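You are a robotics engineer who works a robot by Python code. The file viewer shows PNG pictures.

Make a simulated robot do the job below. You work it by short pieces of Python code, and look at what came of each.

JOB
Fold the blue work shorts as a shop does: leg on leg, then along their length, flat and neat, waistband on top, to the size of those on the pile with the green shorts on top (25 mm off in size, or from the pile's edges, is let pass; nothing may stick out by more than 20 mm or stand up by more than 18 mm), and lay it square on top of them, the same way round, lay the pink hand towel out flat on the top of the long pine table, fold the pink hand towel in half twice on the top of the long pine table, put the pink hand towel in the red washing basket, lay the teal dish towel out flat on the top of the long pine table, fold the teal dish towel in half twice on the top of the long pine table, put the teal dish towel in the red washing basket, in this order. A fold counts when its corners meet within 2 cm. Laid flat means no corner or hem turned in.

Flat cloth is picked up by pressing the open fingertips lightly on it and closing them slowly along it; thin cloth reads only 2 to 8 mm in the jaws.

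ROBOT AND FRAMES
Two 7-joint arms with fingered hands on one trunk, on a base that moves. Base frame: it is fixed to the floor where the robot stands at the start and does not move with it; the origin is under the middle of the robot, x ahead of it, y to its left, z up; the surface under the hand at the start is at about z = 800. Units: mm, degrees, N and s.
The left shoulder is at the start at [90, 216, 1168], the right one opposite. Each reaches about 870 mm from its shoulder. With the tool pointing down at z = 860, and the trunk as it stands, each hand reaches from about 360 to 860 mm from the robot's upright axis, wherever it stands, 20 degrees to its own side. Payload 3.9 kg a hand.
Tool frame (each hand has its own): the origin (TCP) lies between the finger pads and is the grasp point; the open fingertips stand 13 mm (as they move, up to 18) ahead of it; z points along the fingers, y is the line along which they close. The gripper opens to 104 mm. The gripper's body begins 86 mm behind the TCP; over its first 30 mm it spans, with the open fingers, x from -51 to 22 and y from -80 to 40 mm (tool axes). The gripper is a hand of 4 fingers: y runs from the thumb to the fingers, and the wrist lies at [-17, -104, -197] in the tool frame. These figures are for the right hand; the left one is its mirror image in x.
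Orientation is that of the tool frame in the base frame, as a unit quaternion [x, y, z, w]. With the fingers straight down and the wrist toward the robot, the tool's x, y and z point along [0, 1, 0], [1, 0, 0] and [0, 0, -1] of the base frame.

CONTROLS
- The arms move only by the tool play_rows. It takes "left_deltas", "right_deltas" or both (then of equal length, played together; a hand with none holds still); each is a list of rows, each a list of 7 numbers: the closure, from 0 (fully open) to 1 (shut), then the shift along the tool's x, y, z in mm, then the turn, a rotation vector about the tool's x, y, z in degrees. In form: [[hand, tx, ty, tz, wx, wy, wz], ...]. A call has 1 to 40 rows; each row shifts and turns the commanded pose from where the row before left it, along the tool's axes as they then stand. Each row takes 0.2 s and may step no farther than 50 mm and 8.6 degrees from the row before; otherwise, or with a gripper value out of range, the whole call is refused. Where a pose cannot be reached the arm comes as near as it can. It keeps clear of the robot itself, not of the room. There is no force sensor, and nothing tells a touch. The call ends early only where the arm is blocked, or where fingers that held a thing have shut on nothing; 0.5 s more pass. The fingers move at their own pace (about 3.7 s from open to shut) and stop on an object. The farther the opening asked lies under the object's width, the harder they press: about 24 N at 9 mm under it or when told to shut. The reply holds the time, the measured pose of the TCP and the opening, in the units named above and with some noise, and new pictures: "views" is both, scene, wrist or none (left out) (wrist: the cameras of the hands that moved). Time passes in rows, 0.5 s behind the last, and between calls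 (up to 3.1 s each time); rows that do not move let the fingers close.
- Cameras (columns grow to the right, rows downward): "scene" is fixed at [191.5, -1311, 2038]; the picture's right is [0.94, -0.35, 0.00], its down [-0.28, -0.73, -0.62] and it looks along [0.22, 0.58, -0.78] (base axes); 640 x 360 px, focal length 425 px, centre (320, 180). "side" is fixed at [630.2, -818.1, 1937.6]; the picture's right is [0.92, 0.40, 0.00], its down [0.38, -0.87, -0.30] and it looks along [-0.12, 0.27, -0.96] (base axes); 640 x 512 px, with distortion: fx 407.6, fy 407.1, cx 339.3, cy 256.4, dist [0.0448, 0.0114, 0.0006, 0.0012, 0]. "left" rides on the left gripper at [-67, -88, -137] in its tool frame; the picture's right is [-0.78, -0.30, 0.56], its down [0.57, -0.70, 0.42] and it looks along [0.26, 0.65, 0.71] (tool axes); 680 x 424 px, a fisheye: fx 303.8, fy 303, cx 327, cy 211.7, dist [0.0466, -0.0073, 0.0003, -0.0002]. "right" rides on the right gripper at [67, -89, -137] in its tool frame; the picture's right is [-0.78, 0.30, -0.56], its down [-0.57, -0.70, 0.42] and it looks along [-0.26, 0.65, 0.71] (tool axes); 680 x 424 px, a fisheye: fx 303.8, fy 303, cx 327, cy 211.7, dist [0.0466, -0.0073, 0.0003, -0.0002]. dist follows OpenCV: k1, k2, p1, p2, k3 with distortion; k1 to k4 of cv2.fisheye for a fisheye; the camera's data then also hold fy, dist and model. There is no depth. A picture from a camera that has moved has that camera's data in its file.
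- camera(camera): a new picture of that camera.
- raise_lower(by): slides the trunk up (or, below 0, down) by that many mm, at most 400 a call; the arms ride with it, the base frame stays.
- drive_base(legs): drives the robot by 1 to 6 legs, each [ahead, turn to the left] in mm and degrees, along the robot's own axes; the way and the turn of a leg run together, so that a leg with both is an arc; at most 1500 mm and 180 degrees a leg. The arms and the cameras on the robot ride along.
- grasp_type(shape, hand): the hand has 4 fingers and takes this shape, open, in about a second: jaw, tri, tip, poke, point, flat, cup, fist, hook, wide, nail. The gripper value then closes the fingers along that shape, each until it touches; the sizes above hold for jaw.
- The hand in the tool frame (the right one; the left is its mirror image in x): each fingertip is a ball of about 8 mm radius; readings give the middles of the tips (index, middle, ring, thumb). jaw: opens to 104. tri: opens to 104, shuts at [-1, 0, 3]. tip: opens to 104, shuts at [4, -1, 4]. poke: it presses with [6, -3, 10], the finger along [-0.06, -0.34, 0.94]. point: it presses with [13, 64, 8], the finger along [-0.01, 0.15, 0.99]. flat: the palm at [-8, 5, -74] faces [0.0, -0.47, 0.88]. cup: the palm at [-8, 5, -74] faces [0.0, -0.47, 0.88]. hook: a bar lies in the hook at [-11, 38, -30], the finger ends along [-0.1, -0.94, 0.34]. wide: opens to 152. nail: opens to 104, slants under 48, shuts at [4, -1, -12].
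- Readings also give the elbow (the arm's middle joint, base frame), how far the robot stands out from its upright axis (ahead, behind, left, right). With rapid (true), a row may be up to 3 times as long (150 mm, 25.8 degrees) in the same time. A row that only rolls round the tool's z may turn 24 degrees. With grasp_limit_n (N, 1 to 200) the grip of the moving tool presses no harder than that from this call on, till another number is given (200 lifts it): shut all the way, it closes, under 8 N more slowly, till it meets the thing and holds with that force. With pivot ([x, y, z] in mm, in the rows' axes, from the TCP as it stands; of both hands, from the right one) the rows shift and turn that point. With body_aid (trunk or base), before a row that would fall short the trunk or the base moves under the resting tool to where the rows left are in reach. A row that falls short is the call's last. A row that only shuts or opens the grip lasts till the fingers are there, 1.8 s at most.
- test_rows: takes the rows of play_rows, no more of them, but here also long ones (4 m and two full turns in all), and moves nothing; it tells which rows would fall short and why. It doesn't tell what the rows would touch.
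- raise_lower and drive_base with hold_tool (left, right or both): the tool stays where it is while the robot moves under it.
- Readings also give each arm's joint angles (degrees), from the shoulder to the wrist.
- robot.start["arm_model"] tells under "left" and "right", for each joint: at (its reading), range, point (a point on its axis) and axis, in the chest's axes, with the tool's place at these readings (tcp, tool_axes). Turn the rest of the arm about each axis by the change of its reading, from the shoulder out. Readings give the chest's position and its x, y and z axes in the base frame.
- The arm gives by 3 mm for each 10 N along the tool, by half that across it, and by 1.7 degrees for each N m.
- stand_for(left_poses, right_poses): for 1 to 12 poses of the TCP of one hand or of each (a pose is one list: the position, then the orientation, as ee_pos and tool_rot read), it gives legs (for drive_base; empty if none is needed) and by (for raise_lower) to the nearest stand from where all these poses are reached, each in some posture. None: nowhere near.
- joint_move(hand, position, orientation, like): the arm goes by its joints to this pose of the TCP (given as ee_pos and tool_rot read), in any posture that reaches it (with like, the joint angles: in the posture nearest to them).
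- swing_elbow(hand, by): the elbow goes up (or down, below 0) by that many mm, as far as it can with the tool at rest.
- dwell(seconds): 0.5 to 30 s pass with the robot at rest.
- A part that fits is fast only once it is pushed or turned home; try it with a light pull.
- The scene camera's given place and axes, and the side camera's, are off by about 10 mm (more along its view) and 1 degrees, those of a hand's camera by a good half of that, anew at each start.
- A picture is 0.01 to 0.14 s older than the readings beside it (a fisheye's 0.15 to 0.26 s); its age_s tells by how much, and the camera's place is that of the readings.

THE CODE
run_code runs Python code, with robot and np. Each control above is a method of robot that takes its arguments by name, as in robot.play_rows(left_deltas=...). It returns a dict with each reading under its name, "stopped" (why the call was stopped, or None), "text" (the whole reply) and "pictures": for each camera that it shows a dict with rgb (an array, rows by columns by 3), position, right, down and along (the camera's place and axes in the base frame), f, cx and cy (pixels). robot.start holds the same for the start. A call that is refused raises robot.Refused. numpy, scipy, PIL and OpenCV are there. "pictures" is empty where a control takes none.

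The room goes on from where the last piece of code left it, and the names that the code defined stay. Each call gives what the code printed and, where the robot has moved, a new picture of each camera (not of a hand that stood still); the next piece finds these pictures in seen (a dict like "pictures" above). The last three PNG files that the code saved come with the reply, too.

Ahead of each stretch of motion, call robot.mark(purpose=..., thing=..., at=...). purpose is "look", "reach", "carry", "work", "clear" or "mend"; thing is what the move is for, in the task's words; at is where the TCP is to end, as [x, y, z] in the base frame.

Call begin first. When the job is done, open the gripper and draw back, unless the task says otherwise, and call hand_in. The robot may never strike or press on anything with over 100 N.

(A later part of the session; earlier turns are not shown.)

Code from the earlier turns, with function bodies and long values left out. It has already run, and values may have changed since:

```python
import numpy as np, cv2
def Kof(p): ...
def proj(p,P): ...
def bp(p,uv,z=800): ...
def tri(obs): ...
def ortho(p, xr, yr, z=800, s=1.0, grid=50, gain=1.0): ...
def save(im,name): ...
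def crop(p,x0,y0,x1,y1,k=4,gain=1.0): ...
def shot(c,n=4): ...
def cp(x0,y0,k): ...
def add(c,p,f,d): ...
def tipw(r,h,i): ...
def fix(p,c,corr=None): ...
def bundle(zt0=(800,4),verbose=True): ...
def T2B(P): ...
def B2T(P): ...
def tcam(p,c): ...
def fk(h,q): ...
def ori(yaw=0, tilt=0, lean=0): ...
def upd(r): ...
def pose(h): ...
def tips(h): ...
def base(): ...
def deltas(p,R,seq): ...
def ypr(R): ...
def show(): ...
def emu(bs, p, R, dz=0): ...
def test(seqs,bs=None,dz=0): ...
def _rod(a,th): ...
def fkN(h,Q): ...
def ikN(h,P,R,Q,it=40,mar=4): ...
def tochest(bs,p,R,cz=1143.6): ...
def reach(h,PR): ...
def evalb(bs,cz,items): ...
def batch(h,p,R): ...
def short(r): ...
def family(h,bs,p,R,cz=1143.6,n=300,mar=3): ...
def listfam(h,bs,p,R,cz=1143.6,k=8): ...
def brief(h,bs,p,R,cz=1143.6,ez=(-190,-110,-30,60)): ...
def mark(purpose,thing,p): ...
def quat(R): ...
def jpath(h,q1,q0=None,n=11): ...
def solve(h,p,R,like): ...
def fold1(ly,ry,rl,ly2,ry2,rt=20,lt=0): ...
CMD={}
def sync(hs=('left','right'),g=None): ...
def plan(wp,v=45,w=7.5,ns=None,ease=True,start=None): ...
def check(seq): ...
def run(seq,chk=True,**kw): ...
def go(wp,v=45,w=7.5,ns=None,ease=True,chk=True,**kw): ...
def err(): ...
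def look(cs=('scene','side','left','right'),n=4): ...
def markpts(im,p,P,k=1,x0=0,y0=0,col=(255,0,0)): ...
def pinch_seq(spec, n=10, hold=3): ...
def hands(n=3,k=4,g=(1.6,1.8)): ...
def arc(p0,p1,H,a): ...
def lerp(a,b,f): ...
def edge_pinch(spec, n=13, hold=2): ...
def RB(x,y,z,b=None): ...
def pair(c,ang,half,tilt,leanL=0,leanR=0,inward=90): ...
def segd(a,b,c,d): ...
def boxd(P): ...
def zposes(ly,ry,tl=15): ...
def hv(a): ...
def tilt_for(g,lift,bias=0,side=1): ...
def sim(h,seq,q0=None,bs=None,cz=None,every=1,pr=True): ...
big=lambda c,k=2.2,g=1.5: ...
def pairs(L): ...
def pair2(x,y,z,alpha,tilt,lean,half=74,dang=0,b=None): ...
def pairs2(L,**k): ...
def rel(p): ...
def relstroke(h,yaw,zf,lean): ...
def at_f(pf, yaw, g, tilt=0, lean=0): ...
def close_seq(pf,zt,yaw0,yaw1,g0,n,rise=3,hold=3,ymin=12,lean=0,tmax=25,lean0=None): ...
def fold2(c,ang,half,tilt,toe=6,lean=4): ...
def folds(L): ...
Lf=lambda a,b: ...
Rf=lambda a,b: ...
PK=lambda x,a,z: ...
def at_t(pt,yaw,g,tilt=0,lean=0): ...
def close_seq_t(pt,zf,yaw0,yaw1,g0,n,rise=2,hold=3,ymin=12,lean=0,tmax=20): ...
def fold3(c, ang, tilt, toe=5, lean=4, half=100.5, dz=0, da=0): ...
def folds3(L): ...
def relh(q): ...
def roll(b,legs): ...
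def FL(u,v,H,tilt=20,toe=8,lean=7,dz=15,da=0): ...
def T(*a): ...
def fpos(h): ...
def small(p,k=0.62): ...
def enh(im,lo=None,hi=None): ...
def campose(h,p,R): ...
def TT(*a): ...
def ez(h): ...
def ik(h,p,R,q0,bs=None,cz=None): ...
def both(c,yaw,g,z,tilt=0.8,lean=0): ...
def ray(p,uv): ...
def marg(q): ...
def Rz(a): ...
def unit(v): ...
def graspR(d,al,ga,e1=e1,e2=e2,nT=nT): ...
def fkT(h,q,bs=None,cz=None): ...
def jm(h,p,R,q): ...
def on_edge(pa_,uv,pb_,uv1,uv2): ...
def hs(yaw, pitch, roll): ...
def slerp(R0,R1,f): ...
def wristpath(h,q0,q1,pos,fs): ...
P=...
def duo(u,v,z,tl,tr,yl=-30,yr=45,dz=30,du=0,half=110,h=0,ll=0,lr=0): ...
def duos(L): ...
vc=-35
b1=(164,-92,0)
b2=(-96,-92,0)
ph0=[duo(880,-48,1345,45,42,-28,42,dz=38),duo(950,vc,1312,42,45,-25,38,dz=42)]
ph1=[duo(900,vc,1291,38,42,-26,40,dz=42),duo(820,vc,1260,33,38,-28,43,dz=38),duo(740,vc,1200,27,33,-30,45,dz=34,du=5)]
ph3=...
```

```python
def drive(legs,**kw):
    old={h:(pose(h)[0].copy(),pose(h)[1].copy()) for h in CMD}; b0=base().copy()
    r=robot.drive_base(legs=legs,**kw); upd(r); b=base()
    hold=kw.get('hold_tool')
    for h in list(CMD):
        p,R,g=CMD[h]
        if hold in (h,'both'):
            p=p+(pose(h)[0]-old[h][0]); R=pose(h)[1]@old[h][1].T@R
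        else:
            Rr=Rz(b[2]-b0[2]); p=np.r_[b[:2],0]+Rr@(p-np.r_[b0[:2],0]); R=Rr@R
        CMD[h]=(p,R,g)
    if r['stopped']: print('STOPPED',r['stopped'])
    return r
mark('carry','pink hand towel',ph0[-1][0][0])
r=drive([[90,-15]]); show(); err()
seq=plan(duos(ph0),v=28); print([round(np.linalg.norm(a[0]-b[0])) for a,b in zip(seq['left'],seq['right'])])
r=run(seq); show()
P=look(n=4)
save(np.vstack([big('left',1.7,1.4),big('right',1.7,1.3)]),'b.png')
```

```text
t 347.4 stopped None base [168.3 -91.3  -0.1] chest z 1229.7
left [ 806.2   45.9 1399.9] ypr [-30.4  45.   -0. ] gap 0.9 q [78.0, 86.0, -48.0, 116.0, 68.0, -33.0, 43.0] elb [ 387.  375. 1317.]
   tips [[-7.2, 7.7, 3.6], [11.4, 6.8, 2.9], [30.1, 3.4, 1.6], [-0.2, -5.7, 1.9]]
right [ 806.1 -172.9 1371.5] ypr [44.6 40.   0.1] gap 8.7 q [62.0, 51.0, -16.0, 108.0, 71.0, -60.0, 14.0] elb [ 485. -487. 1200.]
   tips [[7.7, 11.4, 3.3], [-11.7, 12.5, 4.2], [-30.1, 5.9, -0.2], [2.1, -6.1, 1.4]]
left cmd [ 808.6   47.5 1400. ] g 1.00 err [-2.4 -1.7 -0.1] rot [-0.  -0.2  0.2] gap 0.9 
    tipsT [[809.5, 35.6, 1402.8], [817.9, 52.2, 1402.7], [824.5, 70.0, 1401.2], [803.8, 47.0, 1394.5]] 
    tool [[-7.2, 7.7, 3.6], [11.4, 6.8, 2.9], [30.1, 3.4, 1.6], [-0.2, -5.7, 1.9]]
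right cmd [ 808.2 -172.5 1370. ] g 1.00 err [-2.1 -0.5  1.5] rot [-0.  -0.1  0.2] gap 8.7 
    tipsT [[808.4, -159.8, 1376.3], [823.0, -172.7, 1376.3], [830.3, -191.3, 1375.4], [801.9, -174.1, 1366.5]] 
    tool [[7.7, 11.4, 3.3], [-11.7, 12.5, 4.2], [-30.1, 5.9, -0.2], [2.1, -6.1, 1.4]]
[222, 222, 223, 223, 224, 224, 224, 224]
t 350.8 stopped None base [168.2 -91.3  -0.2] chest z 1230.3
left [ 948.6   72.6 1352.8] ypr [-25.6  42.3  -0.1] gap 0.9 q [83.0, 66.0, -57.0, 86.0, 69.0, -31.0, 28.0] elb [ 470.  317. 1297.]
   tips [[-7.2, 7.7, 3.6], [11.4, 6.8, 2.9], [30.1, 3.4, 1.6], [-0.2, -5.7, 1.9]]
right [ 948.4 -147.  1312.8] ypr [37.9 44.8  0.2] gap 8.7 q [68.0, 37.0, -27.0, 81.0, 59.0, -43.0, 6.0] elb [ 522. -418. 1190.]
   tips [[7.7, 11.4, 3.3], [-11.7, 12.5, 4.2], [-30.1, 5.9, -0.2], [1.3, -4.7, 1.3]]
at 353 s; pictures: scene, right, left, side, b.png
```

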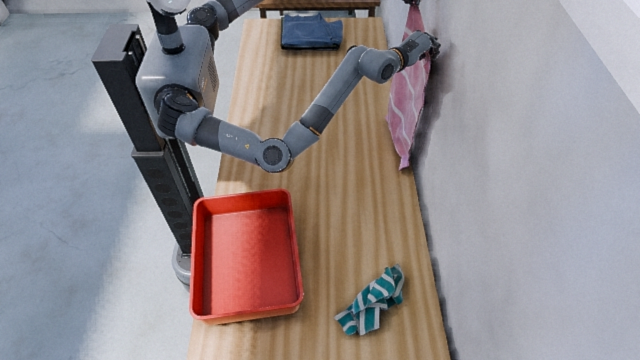

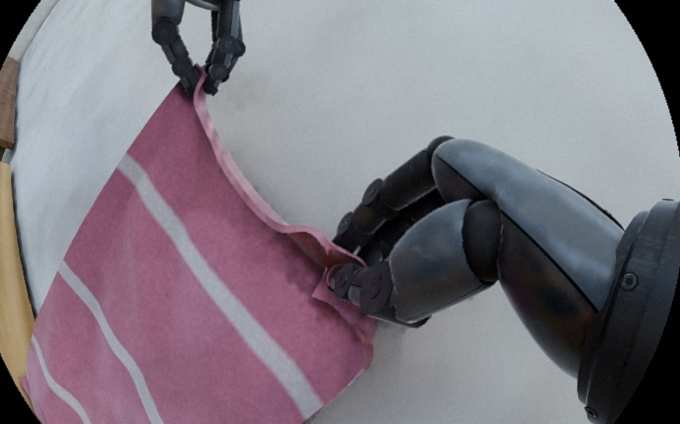

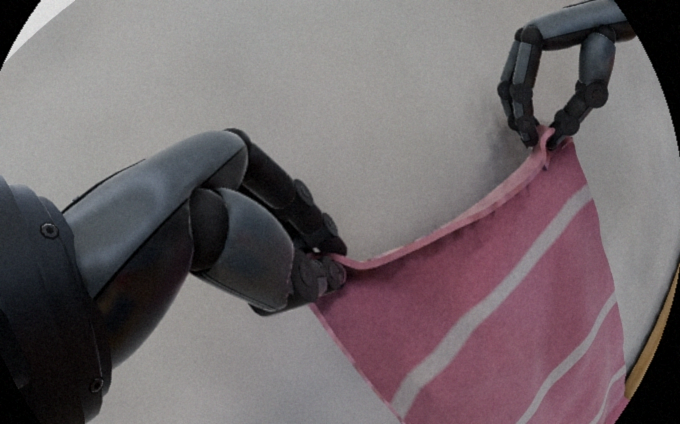

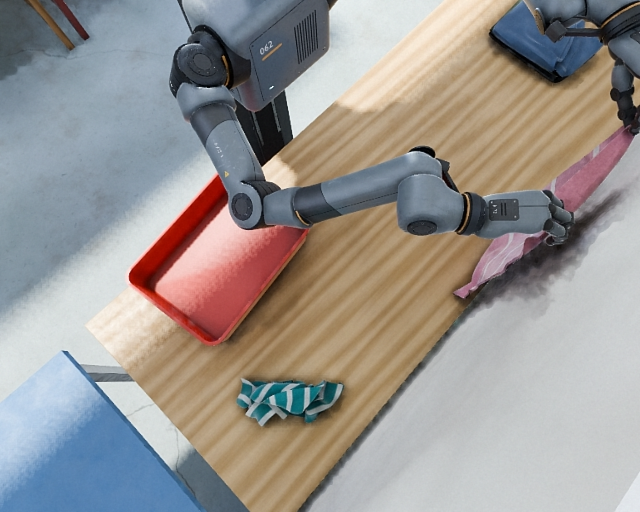

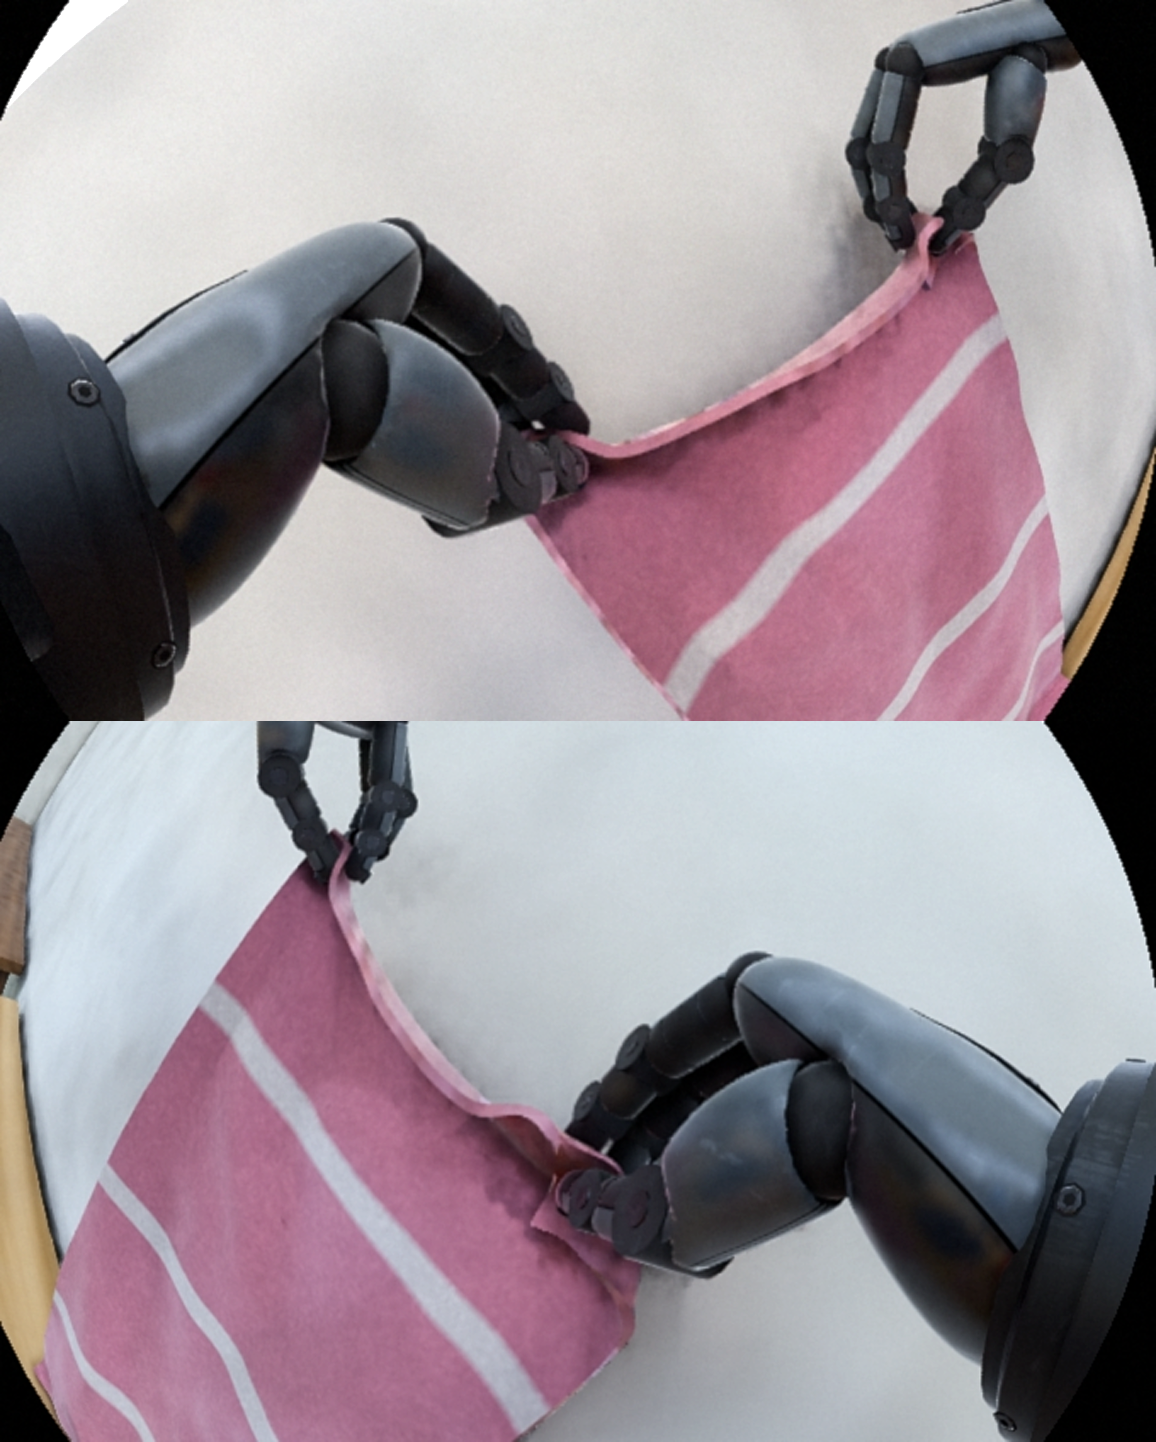

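```python
print('D',T(('side',(453,292.5)),('scene',(399.5,169))), T(('side',(462,297)),('scene',(408,165))))
save(np.hstack([crop(P['side'],440,220,540,310,7,1.2),crop(P['scene'],370,100,440,180,7.875,1.2)]),'a.png')
```

```text
D (array([ 949., -161.,  816.]), array([0.7, 0.7])) (array([ 974., -165.,  844.]), array([2.6, 2.6]))
at 353 s; pictures: a.png
```

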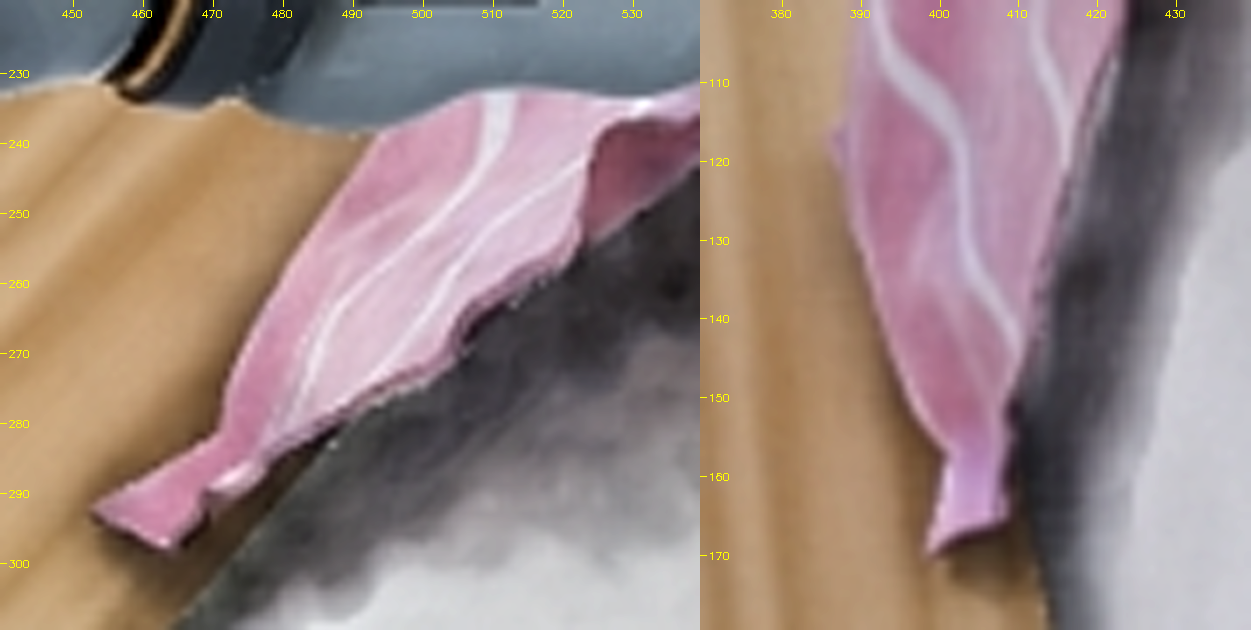

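```python
ph1=[duo(905,vc,1297,38,42,-26,40,dz=42),duo(810,vc,1262,33,38,-28,43,dz=40),duo(742,vc,1205,27,33,-30,45,dz=34,du=5)]
seq=plan(duos(ph1),v=28)
mark('work','pink hand towel',ph1[-1][0][0])
r=run(seq); show()
P=look(('side','scene'),n=4)
save(np.hstack([crop(P['side'],380,120,560,320,3.5,1.2),crop(P['scene'],320,20,440,180,4.375,1.2)]),'a.png')
```

```text
t 355.7 stopped None base [168.2 -91.3  -0.2] chest z 1229.2
left [ 734.8   74.4 1238.4] ypr [-30.6  27.1  -0.1] gap 0.9 q [68.0, 102.0, -52.0, 134.0, 74.0, -32.0, 42.0] elb [ 312.  399. 1324.]
   tips [[-7.2, 7.7, 3.6], [11.4, 6.8, 2.9], [30.1, 3.4, 1.6], [-0.2, -5.7, 1.9]]
right [ 739.7 -144.9 1205.4] ypr [44.9 33.   0.2] gap 8.7 q [39.0, 52.0, -21.0, 129.0, 56.0, -56.0, 22.0] elb [ 424. -515. 1114.]
   tips [[8.8, 11.8, 2.7], [-11.7, 12.5, 4.2], [-30.1, 5.9, -0.2], [1.7, -6.3, 1.0]]
at 357 s; pictures: scene, right, left, side, a.png
```

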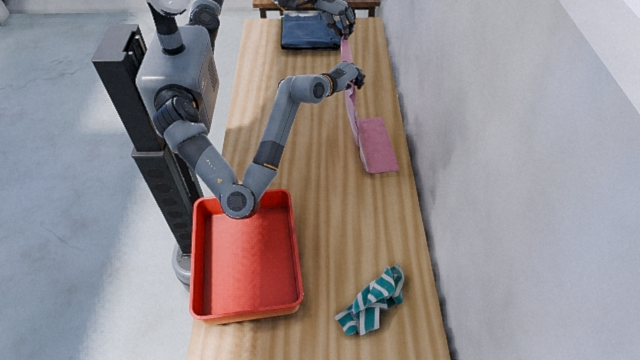

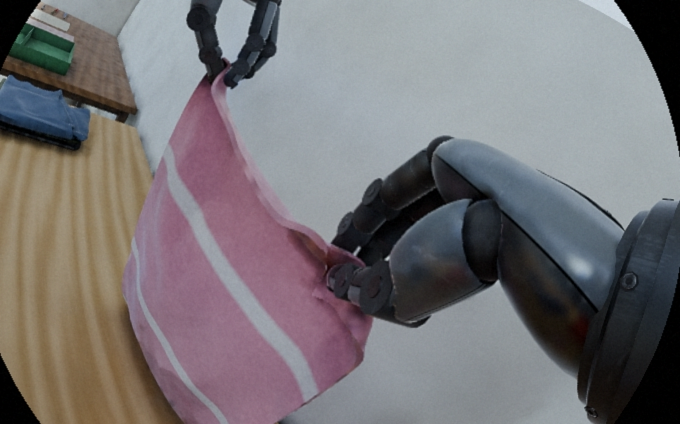

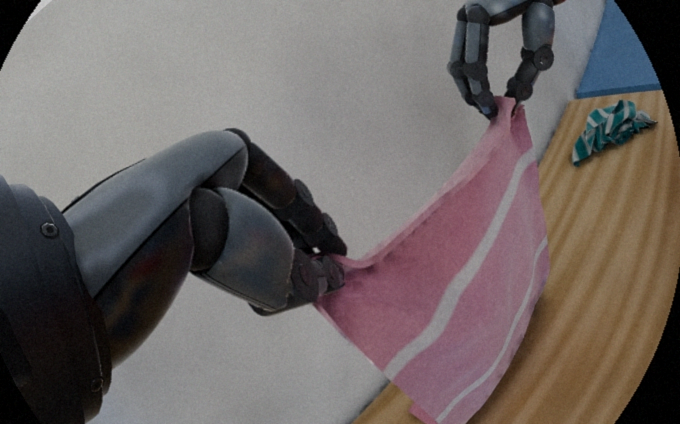

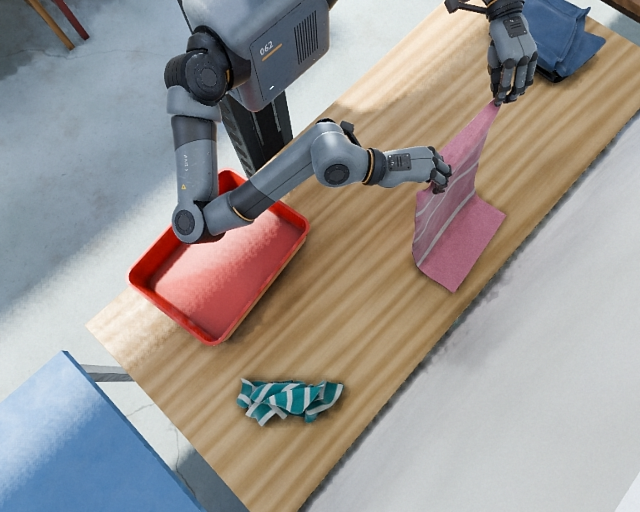

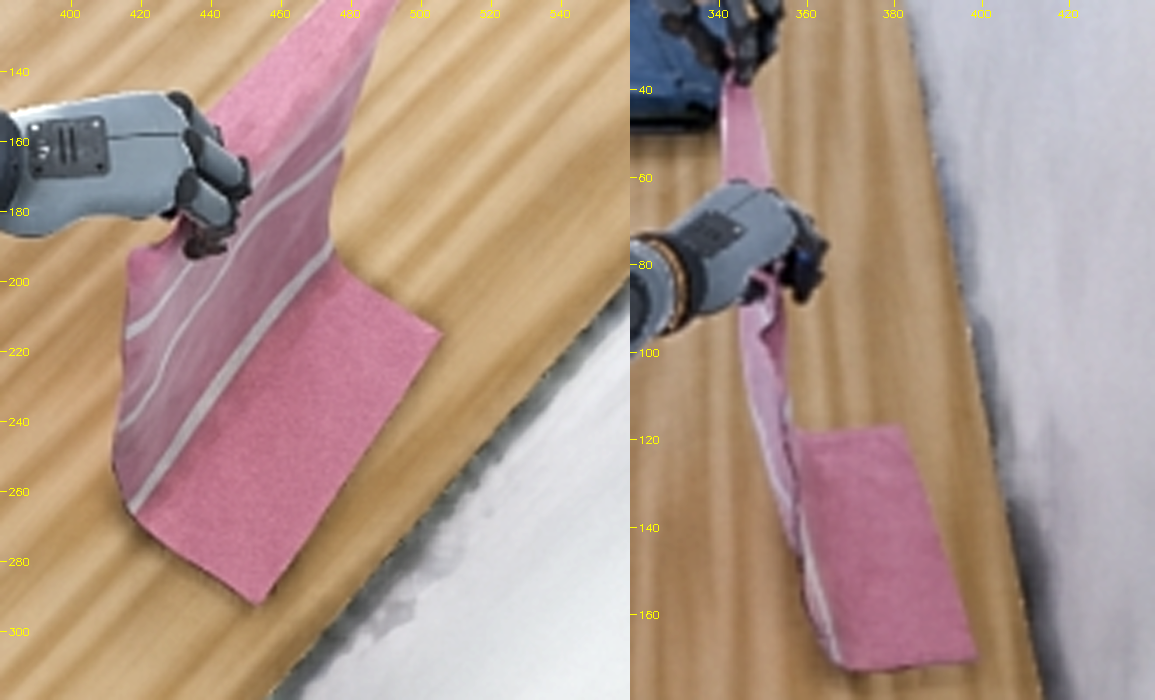

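```python
print(bp(P['side'],[(453.5,292),(505.5,215)],802).round())
r=drive([[-250,0]],hold_tool='both'); show(); err()
```

```text
[[ 949. -154.  802.]
 [ 917.  139.  802.]]
t 362.7 stopped None base [-81.1 -89.4  -0.4] chest z 1228.7
left [ 738.1   73.4 1238. ] ypr [-30.2  26.9  -0.1] gap 0.9 q [84.0, 54.0, -59.0, 67.0, 88.0, -41.0, 1.0] elb [ 260.  273. 1280.]
   tips [[-7.2, 7.7, 3.6], [11.4, 6.8, 2.9], [30.1, 3.4, 1.6], [-0.2, -5.7, 1.9]]
right [ 743.5 -145.6 1206. ] ypr [44.8 33.   0. ] gap 8.7 q [74.0, 30.0, -30.0, 57.0, 78.0, -48.0, -21.0] elb [ 291. -376. 1206.]
   tips [[8.8, 11.8, 2.7], [-11.7, 12.5, 4.2], [-30.1, 5.9, -0.2], [1.7, -6.3, 1.0]]
left cmd [ 740.3   74.  1238.6] g 1.00 err [-2.2 -0.6 -0.6] rot [-0.1 -0.4  0.5] gap 0.9 
    tipsT [[741.8, 62.9, 1238.3], [750.2, 79.5, 1238.5], [756.5, 97.5, 1238.0], [734.4, 75.3, 1233.7]] 
    tool [[-7.2, 7.7, 3.6], [11.4, 6.8, 2.9], [30.1, 3.4, 1.6], [-0.2, -5.7, 1.9]]
right cmd [ 745.8 -145.7 1205.6] g 1.00 err [-2.3  0.1  0.4] rot [0.  0.1 0.2] gap 8.7 
    tipsT [[745.4, -131.3, 1210.2], [760.8, -144.9, 1209.3], [768.2, -163.5, 1209.4], [739.0, -147.7, 1201.7]] 
    tool [[8.8, 11.8, 2.7], [-11.7, 12.5, 4.2], [-30.1, 5.9, -0.2], [1.7, -6.3, 1.0]]
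at 363 s; pictures: scene, right, side
```

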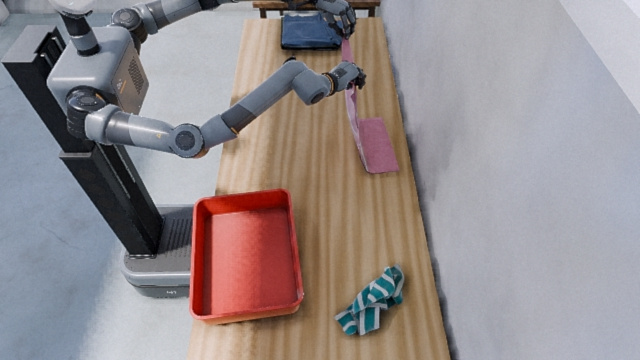

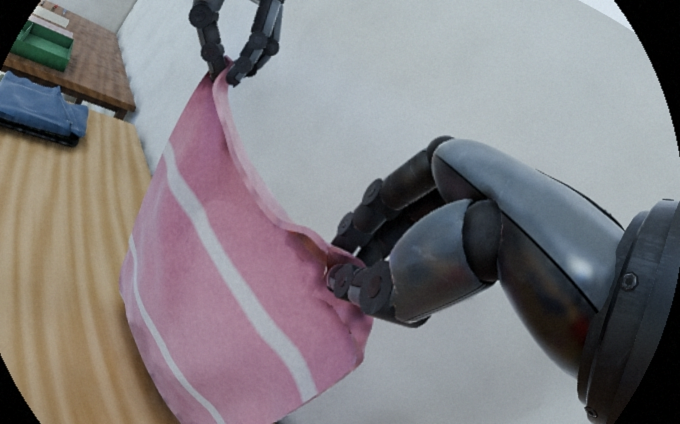

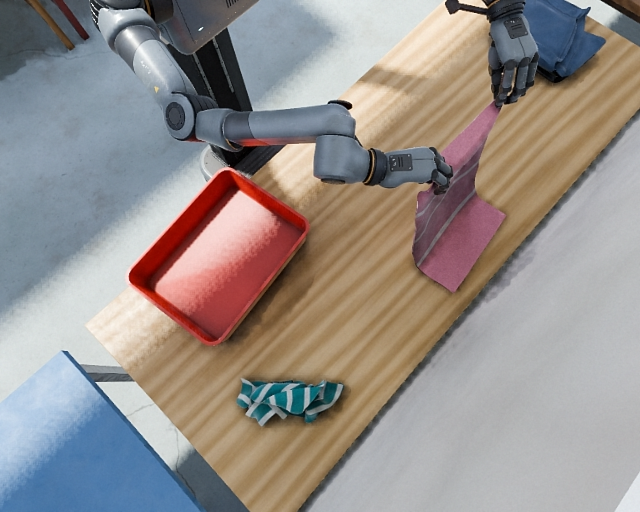

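```python
ph3=[duo(660,vc,1112,24,26,-32,46,dz=32,du=15,half=109.5),duo(575,vc,1015,20,18,-33,47,dz=26,du=30,half=109),duo(490,vc,920,15,6,-35,47,dz=12,du=48,half=108),duo(440,vc,868,12,-5,-36,46,dz=-5,du=57,half=107),duo(418,vc,850,10,-10,-36,45,dz=-20,du=57,half=106.5)]
seq=plan(duos(ph3),v=32); print([round(np.linalg.norm(a[0]-b[0])) for a,b in zip(seq['left'],seq['right'])])
o=sim('left',seq['left'],every=4); o=sim('right',seq['right'],every=4)
mark('work','pink hand towel',ph3[-1][0][0])
r=run(seq); show()
P=look(n=4)
save(np.vstack([big('left',1.7,1.3),big('right',1.7,1.3)]),'b.png')
save(np.hstack([ortho(P[c],(280,1000),(-260,220),z=802,s=1.4,grid=50,gain=1.1) for c in ('side','scene')]),'a.png')
```

```text
[222, 222, 222, 222, 222, 222, 222, 222, 222, 222, 222, 222, 222, 222, 222, 222, 222, 221, 221, 221]
0 [ 733.   74. 1231.] e 0.0 [83, 55, -60, 70, 86, -40, 4] el [ 256.  281. 1277.] wr [ 584.  179. 1360.] box 553.0
4 [ 651.   74. 1150.] e 0.0 [71, 70, -62, 97, 75, -32, 21] el [ 201.  348. 1255.] wr [ 511.  182. 1286.] box 484.0
8 [ 565.   74. 1062.] e 0.0 [56, 79, -63, 116, 54, -27, 38] el [ 149.  384. 1235.] wr [ 434.  179. 1209.] box 410.0
12 [480.  73. 974.] e 0.0 [38, 83, -61, 126, 32, -25, 50] el [ 105.  403. 1208.] wr [ 360.  176. 1131.] box 341.0
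16 [398.  72. 882.] e 0.0 [19, 80, -59, 129, 11, -25, 57] el [  63.  409. 1166.] wr [ 290.  171. 1051.] box 276.0
19 [361.  72. 830.] e 0.0 [11, 76, -60, 126, 3, -25, 57] el [  44.  405. 1138.] wr [ 260.  166. 1005.] box 252.0
0 [ 739. -146. 1198.] e 0.0 [73, 30, -30, 58, 78, -48, -21] el [ 287. -375. 1202.] wr [ 613. -294. 1308.] box 571.0
4 [ 665. -145. 1118.] e 0.0 [57, 37, -33, 84, 68, -49, -6] el [ 249. -431. 1138.] wr [ 551. -286. 1247.] box 508.0
8 [ 592. -144. 1034.] e 0.0 [44, 42, -36, 100, 60, -50, 2] el [ 207. -463. 1096.] wr [ 492. -275. 1184.] box 448.0
12 [ 522. -143.  955.] e 0.0 [36, 43, -42, 109, 51, -54, 9] el [ 173. -479. 1070.] wr [ 439. -256. 1129.] box 394.0
16 [ 454. -142.  881.] e 0.0 [32, 43, -49, 113, 43, -62, 16] el [ 156. -477. 1052.] wr [ 398. -224. 1081.] box 350.0
19 [ 418. -142.  850.] e 0.0 [31, 41, -53, 113, 41, -69, 20] el [ 155. -470. 1045.] wr [ 381. -202. 1062.] box 333.0
t 368.5 stopped None base [-81.1 -89.5  -0.4] chest z 1229.7
left [359.3  73.  828.9] ypr [-36.8  10.2  -0.3] gap 0.9 q [9.0, 75.0, -57.0, 126.0, 4.0, -24.0, 54.0] elb [  38.  402. 1137.]
   tips [[-7.2, 7.7, 3.6], [11.3, 6.9, 2.2], [30.1, 3.4, 1.6], [-0.2, -5.7, 1.9]]
right [ 413.6 -140.8  851.7] ypr [ 44.9 -10.    0.3] gap 6.1 q [31.0, 41.0, -53.0, 114.0, 40.0, -70.0, 21.0] elb [ 156. -472. 1043.]
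   tips [[7.4, 11.2, 3.6], [-11.0, 11.6, 3.8], [-29.6, 5.4, -0.5], [2.1, -6.6, 2.0]]
at 369 s; pictures: scene, right, left, side, b.png, a.png
```

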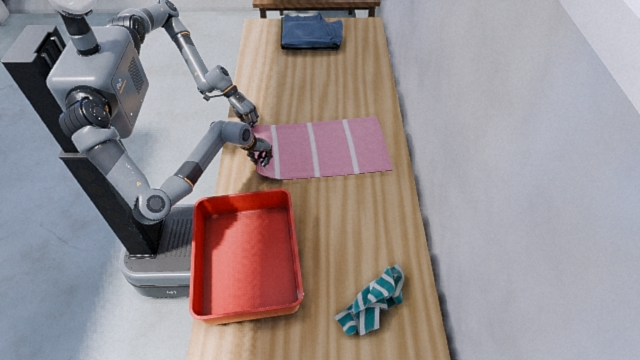

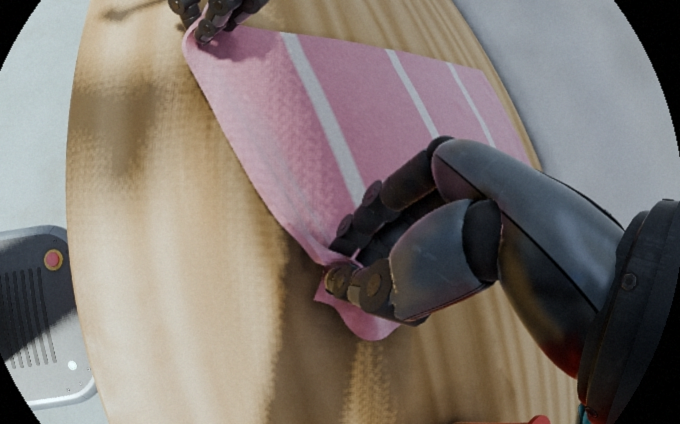

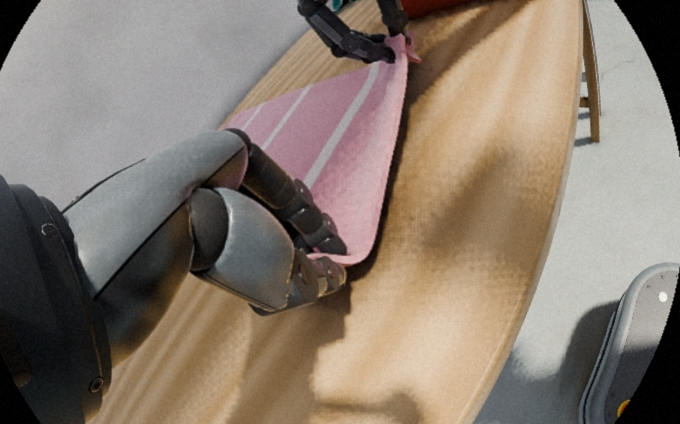

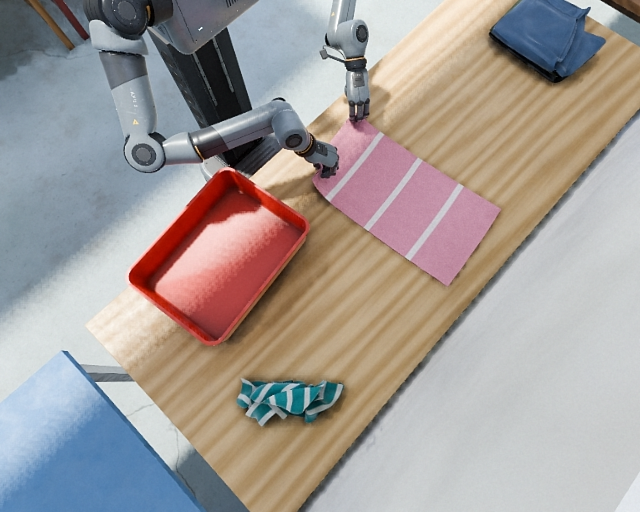

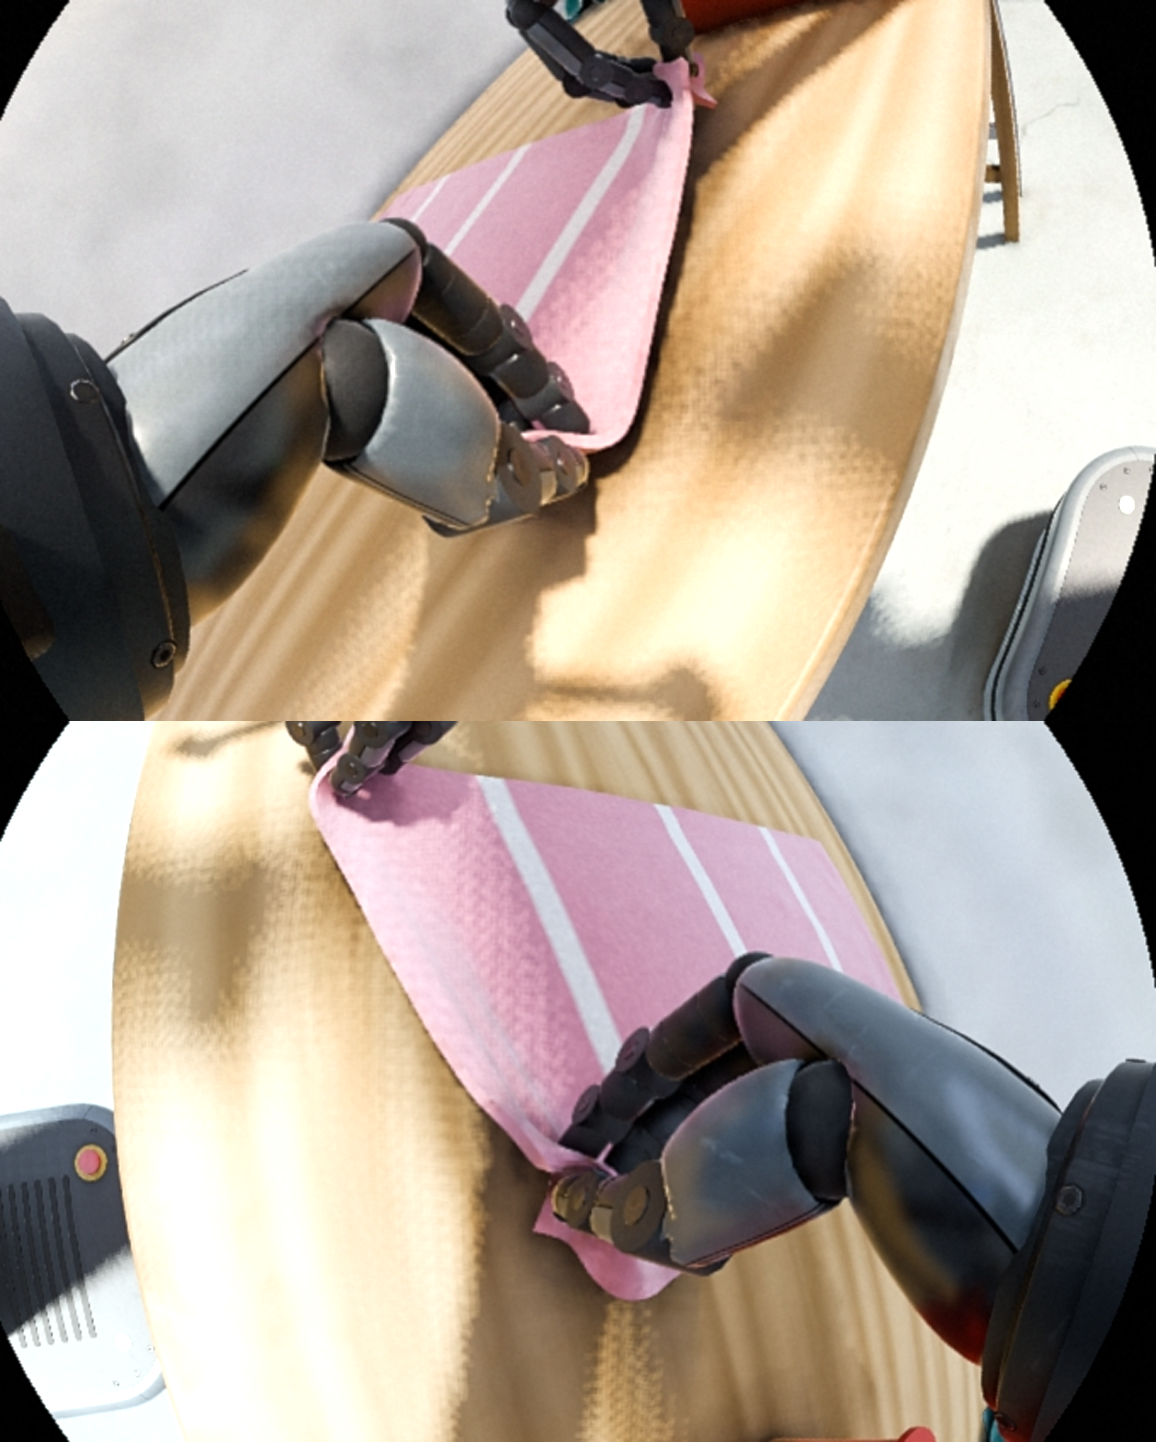

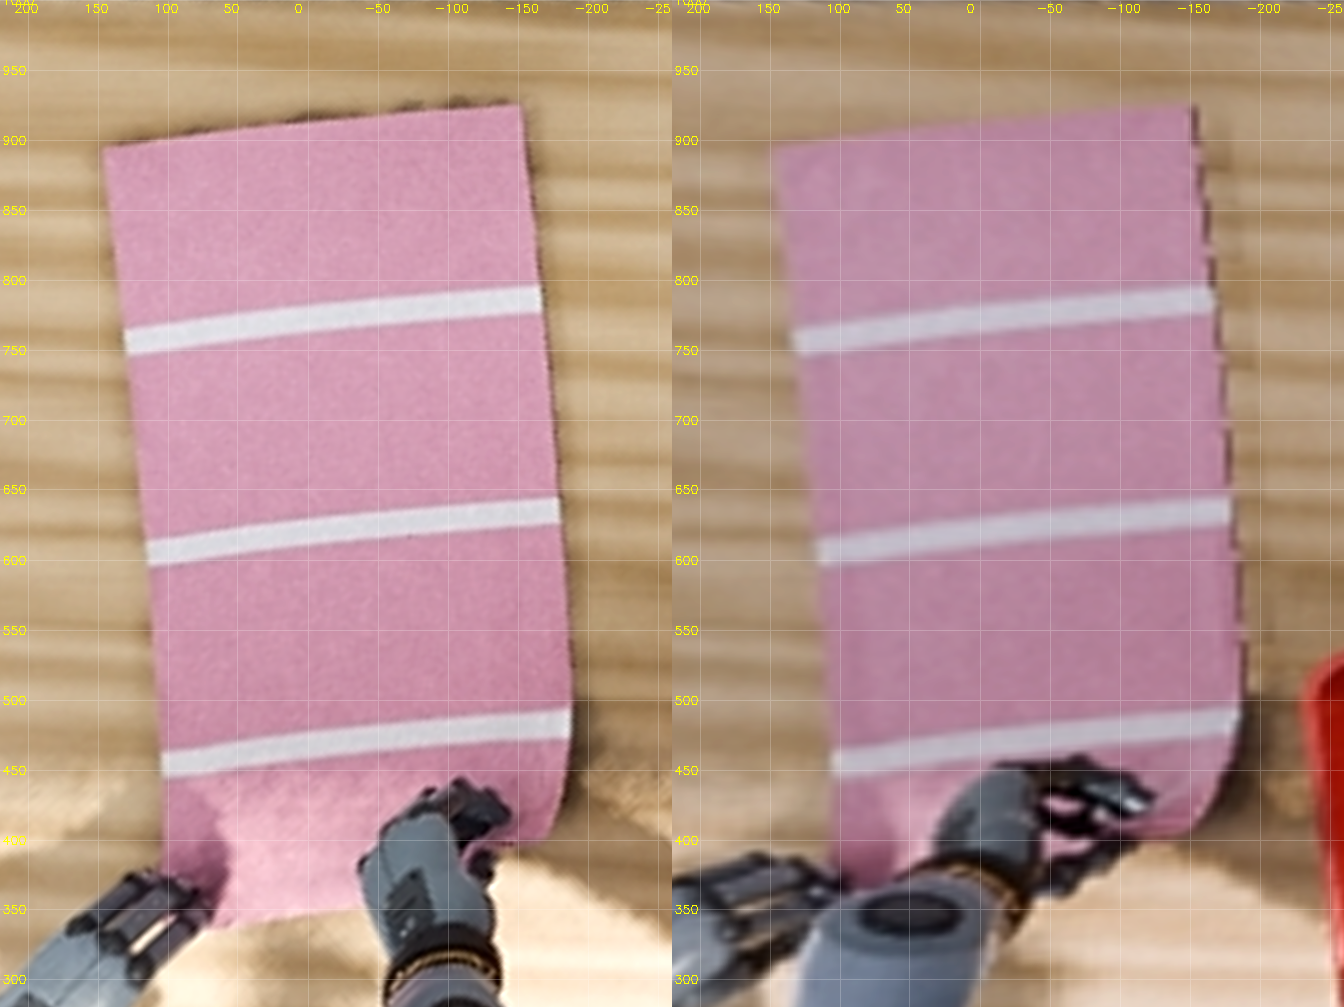

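```python
pl=CMD['left'][0]; pr_=CMD['right'][0]
wp={'left':[(pl+[0,0,-4],ori(-36,10,0),0.95),(pl+[-6,4,0],ori(-36,8,0),0.68),(pl+[-14,8,55],ori(-36,4,0),0.5)],
    'right':[(pr_+[2,0,-12],ori(45,-10,0),0.95),(pr_+[-6,-6,-6],ori(45,-8,0),0.68),(pr_+[-22,-20,45],ori(46,-2,0),0.5)]}
seq=plan(wp,ns=[2,5,4])
mark('clear','pink hand towel',wp['left'][-1][0])
r=run(seq); show()
P=look(n=4)
save(np.vstack([big('left',1.7,1.3),big('right',1.7,1.3)]),'b.png')
save(np.hstack([ortho(P[c],(280,600),(-260,160),z=802,s=1.7,grid=50,gain=1.1) for c in ('left','right')]),'a.png')
```

```text
t 371.7 stopped None base [-81.1 -89.5  -0.4] chest z 1229.7
left [344.4  81.4 884.2] ypr [-36.6   4.5  -0.2] gap 51.3 q [18.0, 88.0, -59.0, 138.0, 20.0, -31.0, 52.0] elb [  49.  414. 1202.]
   tips [[-10.3, 33.4, 4.6], [11.2, 33.5, 4.9], [31.7, 33.4, 0.3], [0.6, -34.6, 3.3]]
right [ 392.1 -160.5  896.5] ypr [45.9 -1.8  0.1] gap 49.6 q [23.0, 50.0, -47.0, 127.0, 39.0, -65.0, 21.0] elb [ 116. -514. 1055.]
   tips [[10.3, 33.0, 4.3], [-11.1, 32.7, 4.0], [-32.2, 32.0, -0.5], [1.3, -33.6, 3.2]]
at 372 s; pictures: scene, right, left, side, b.png, a.png
```

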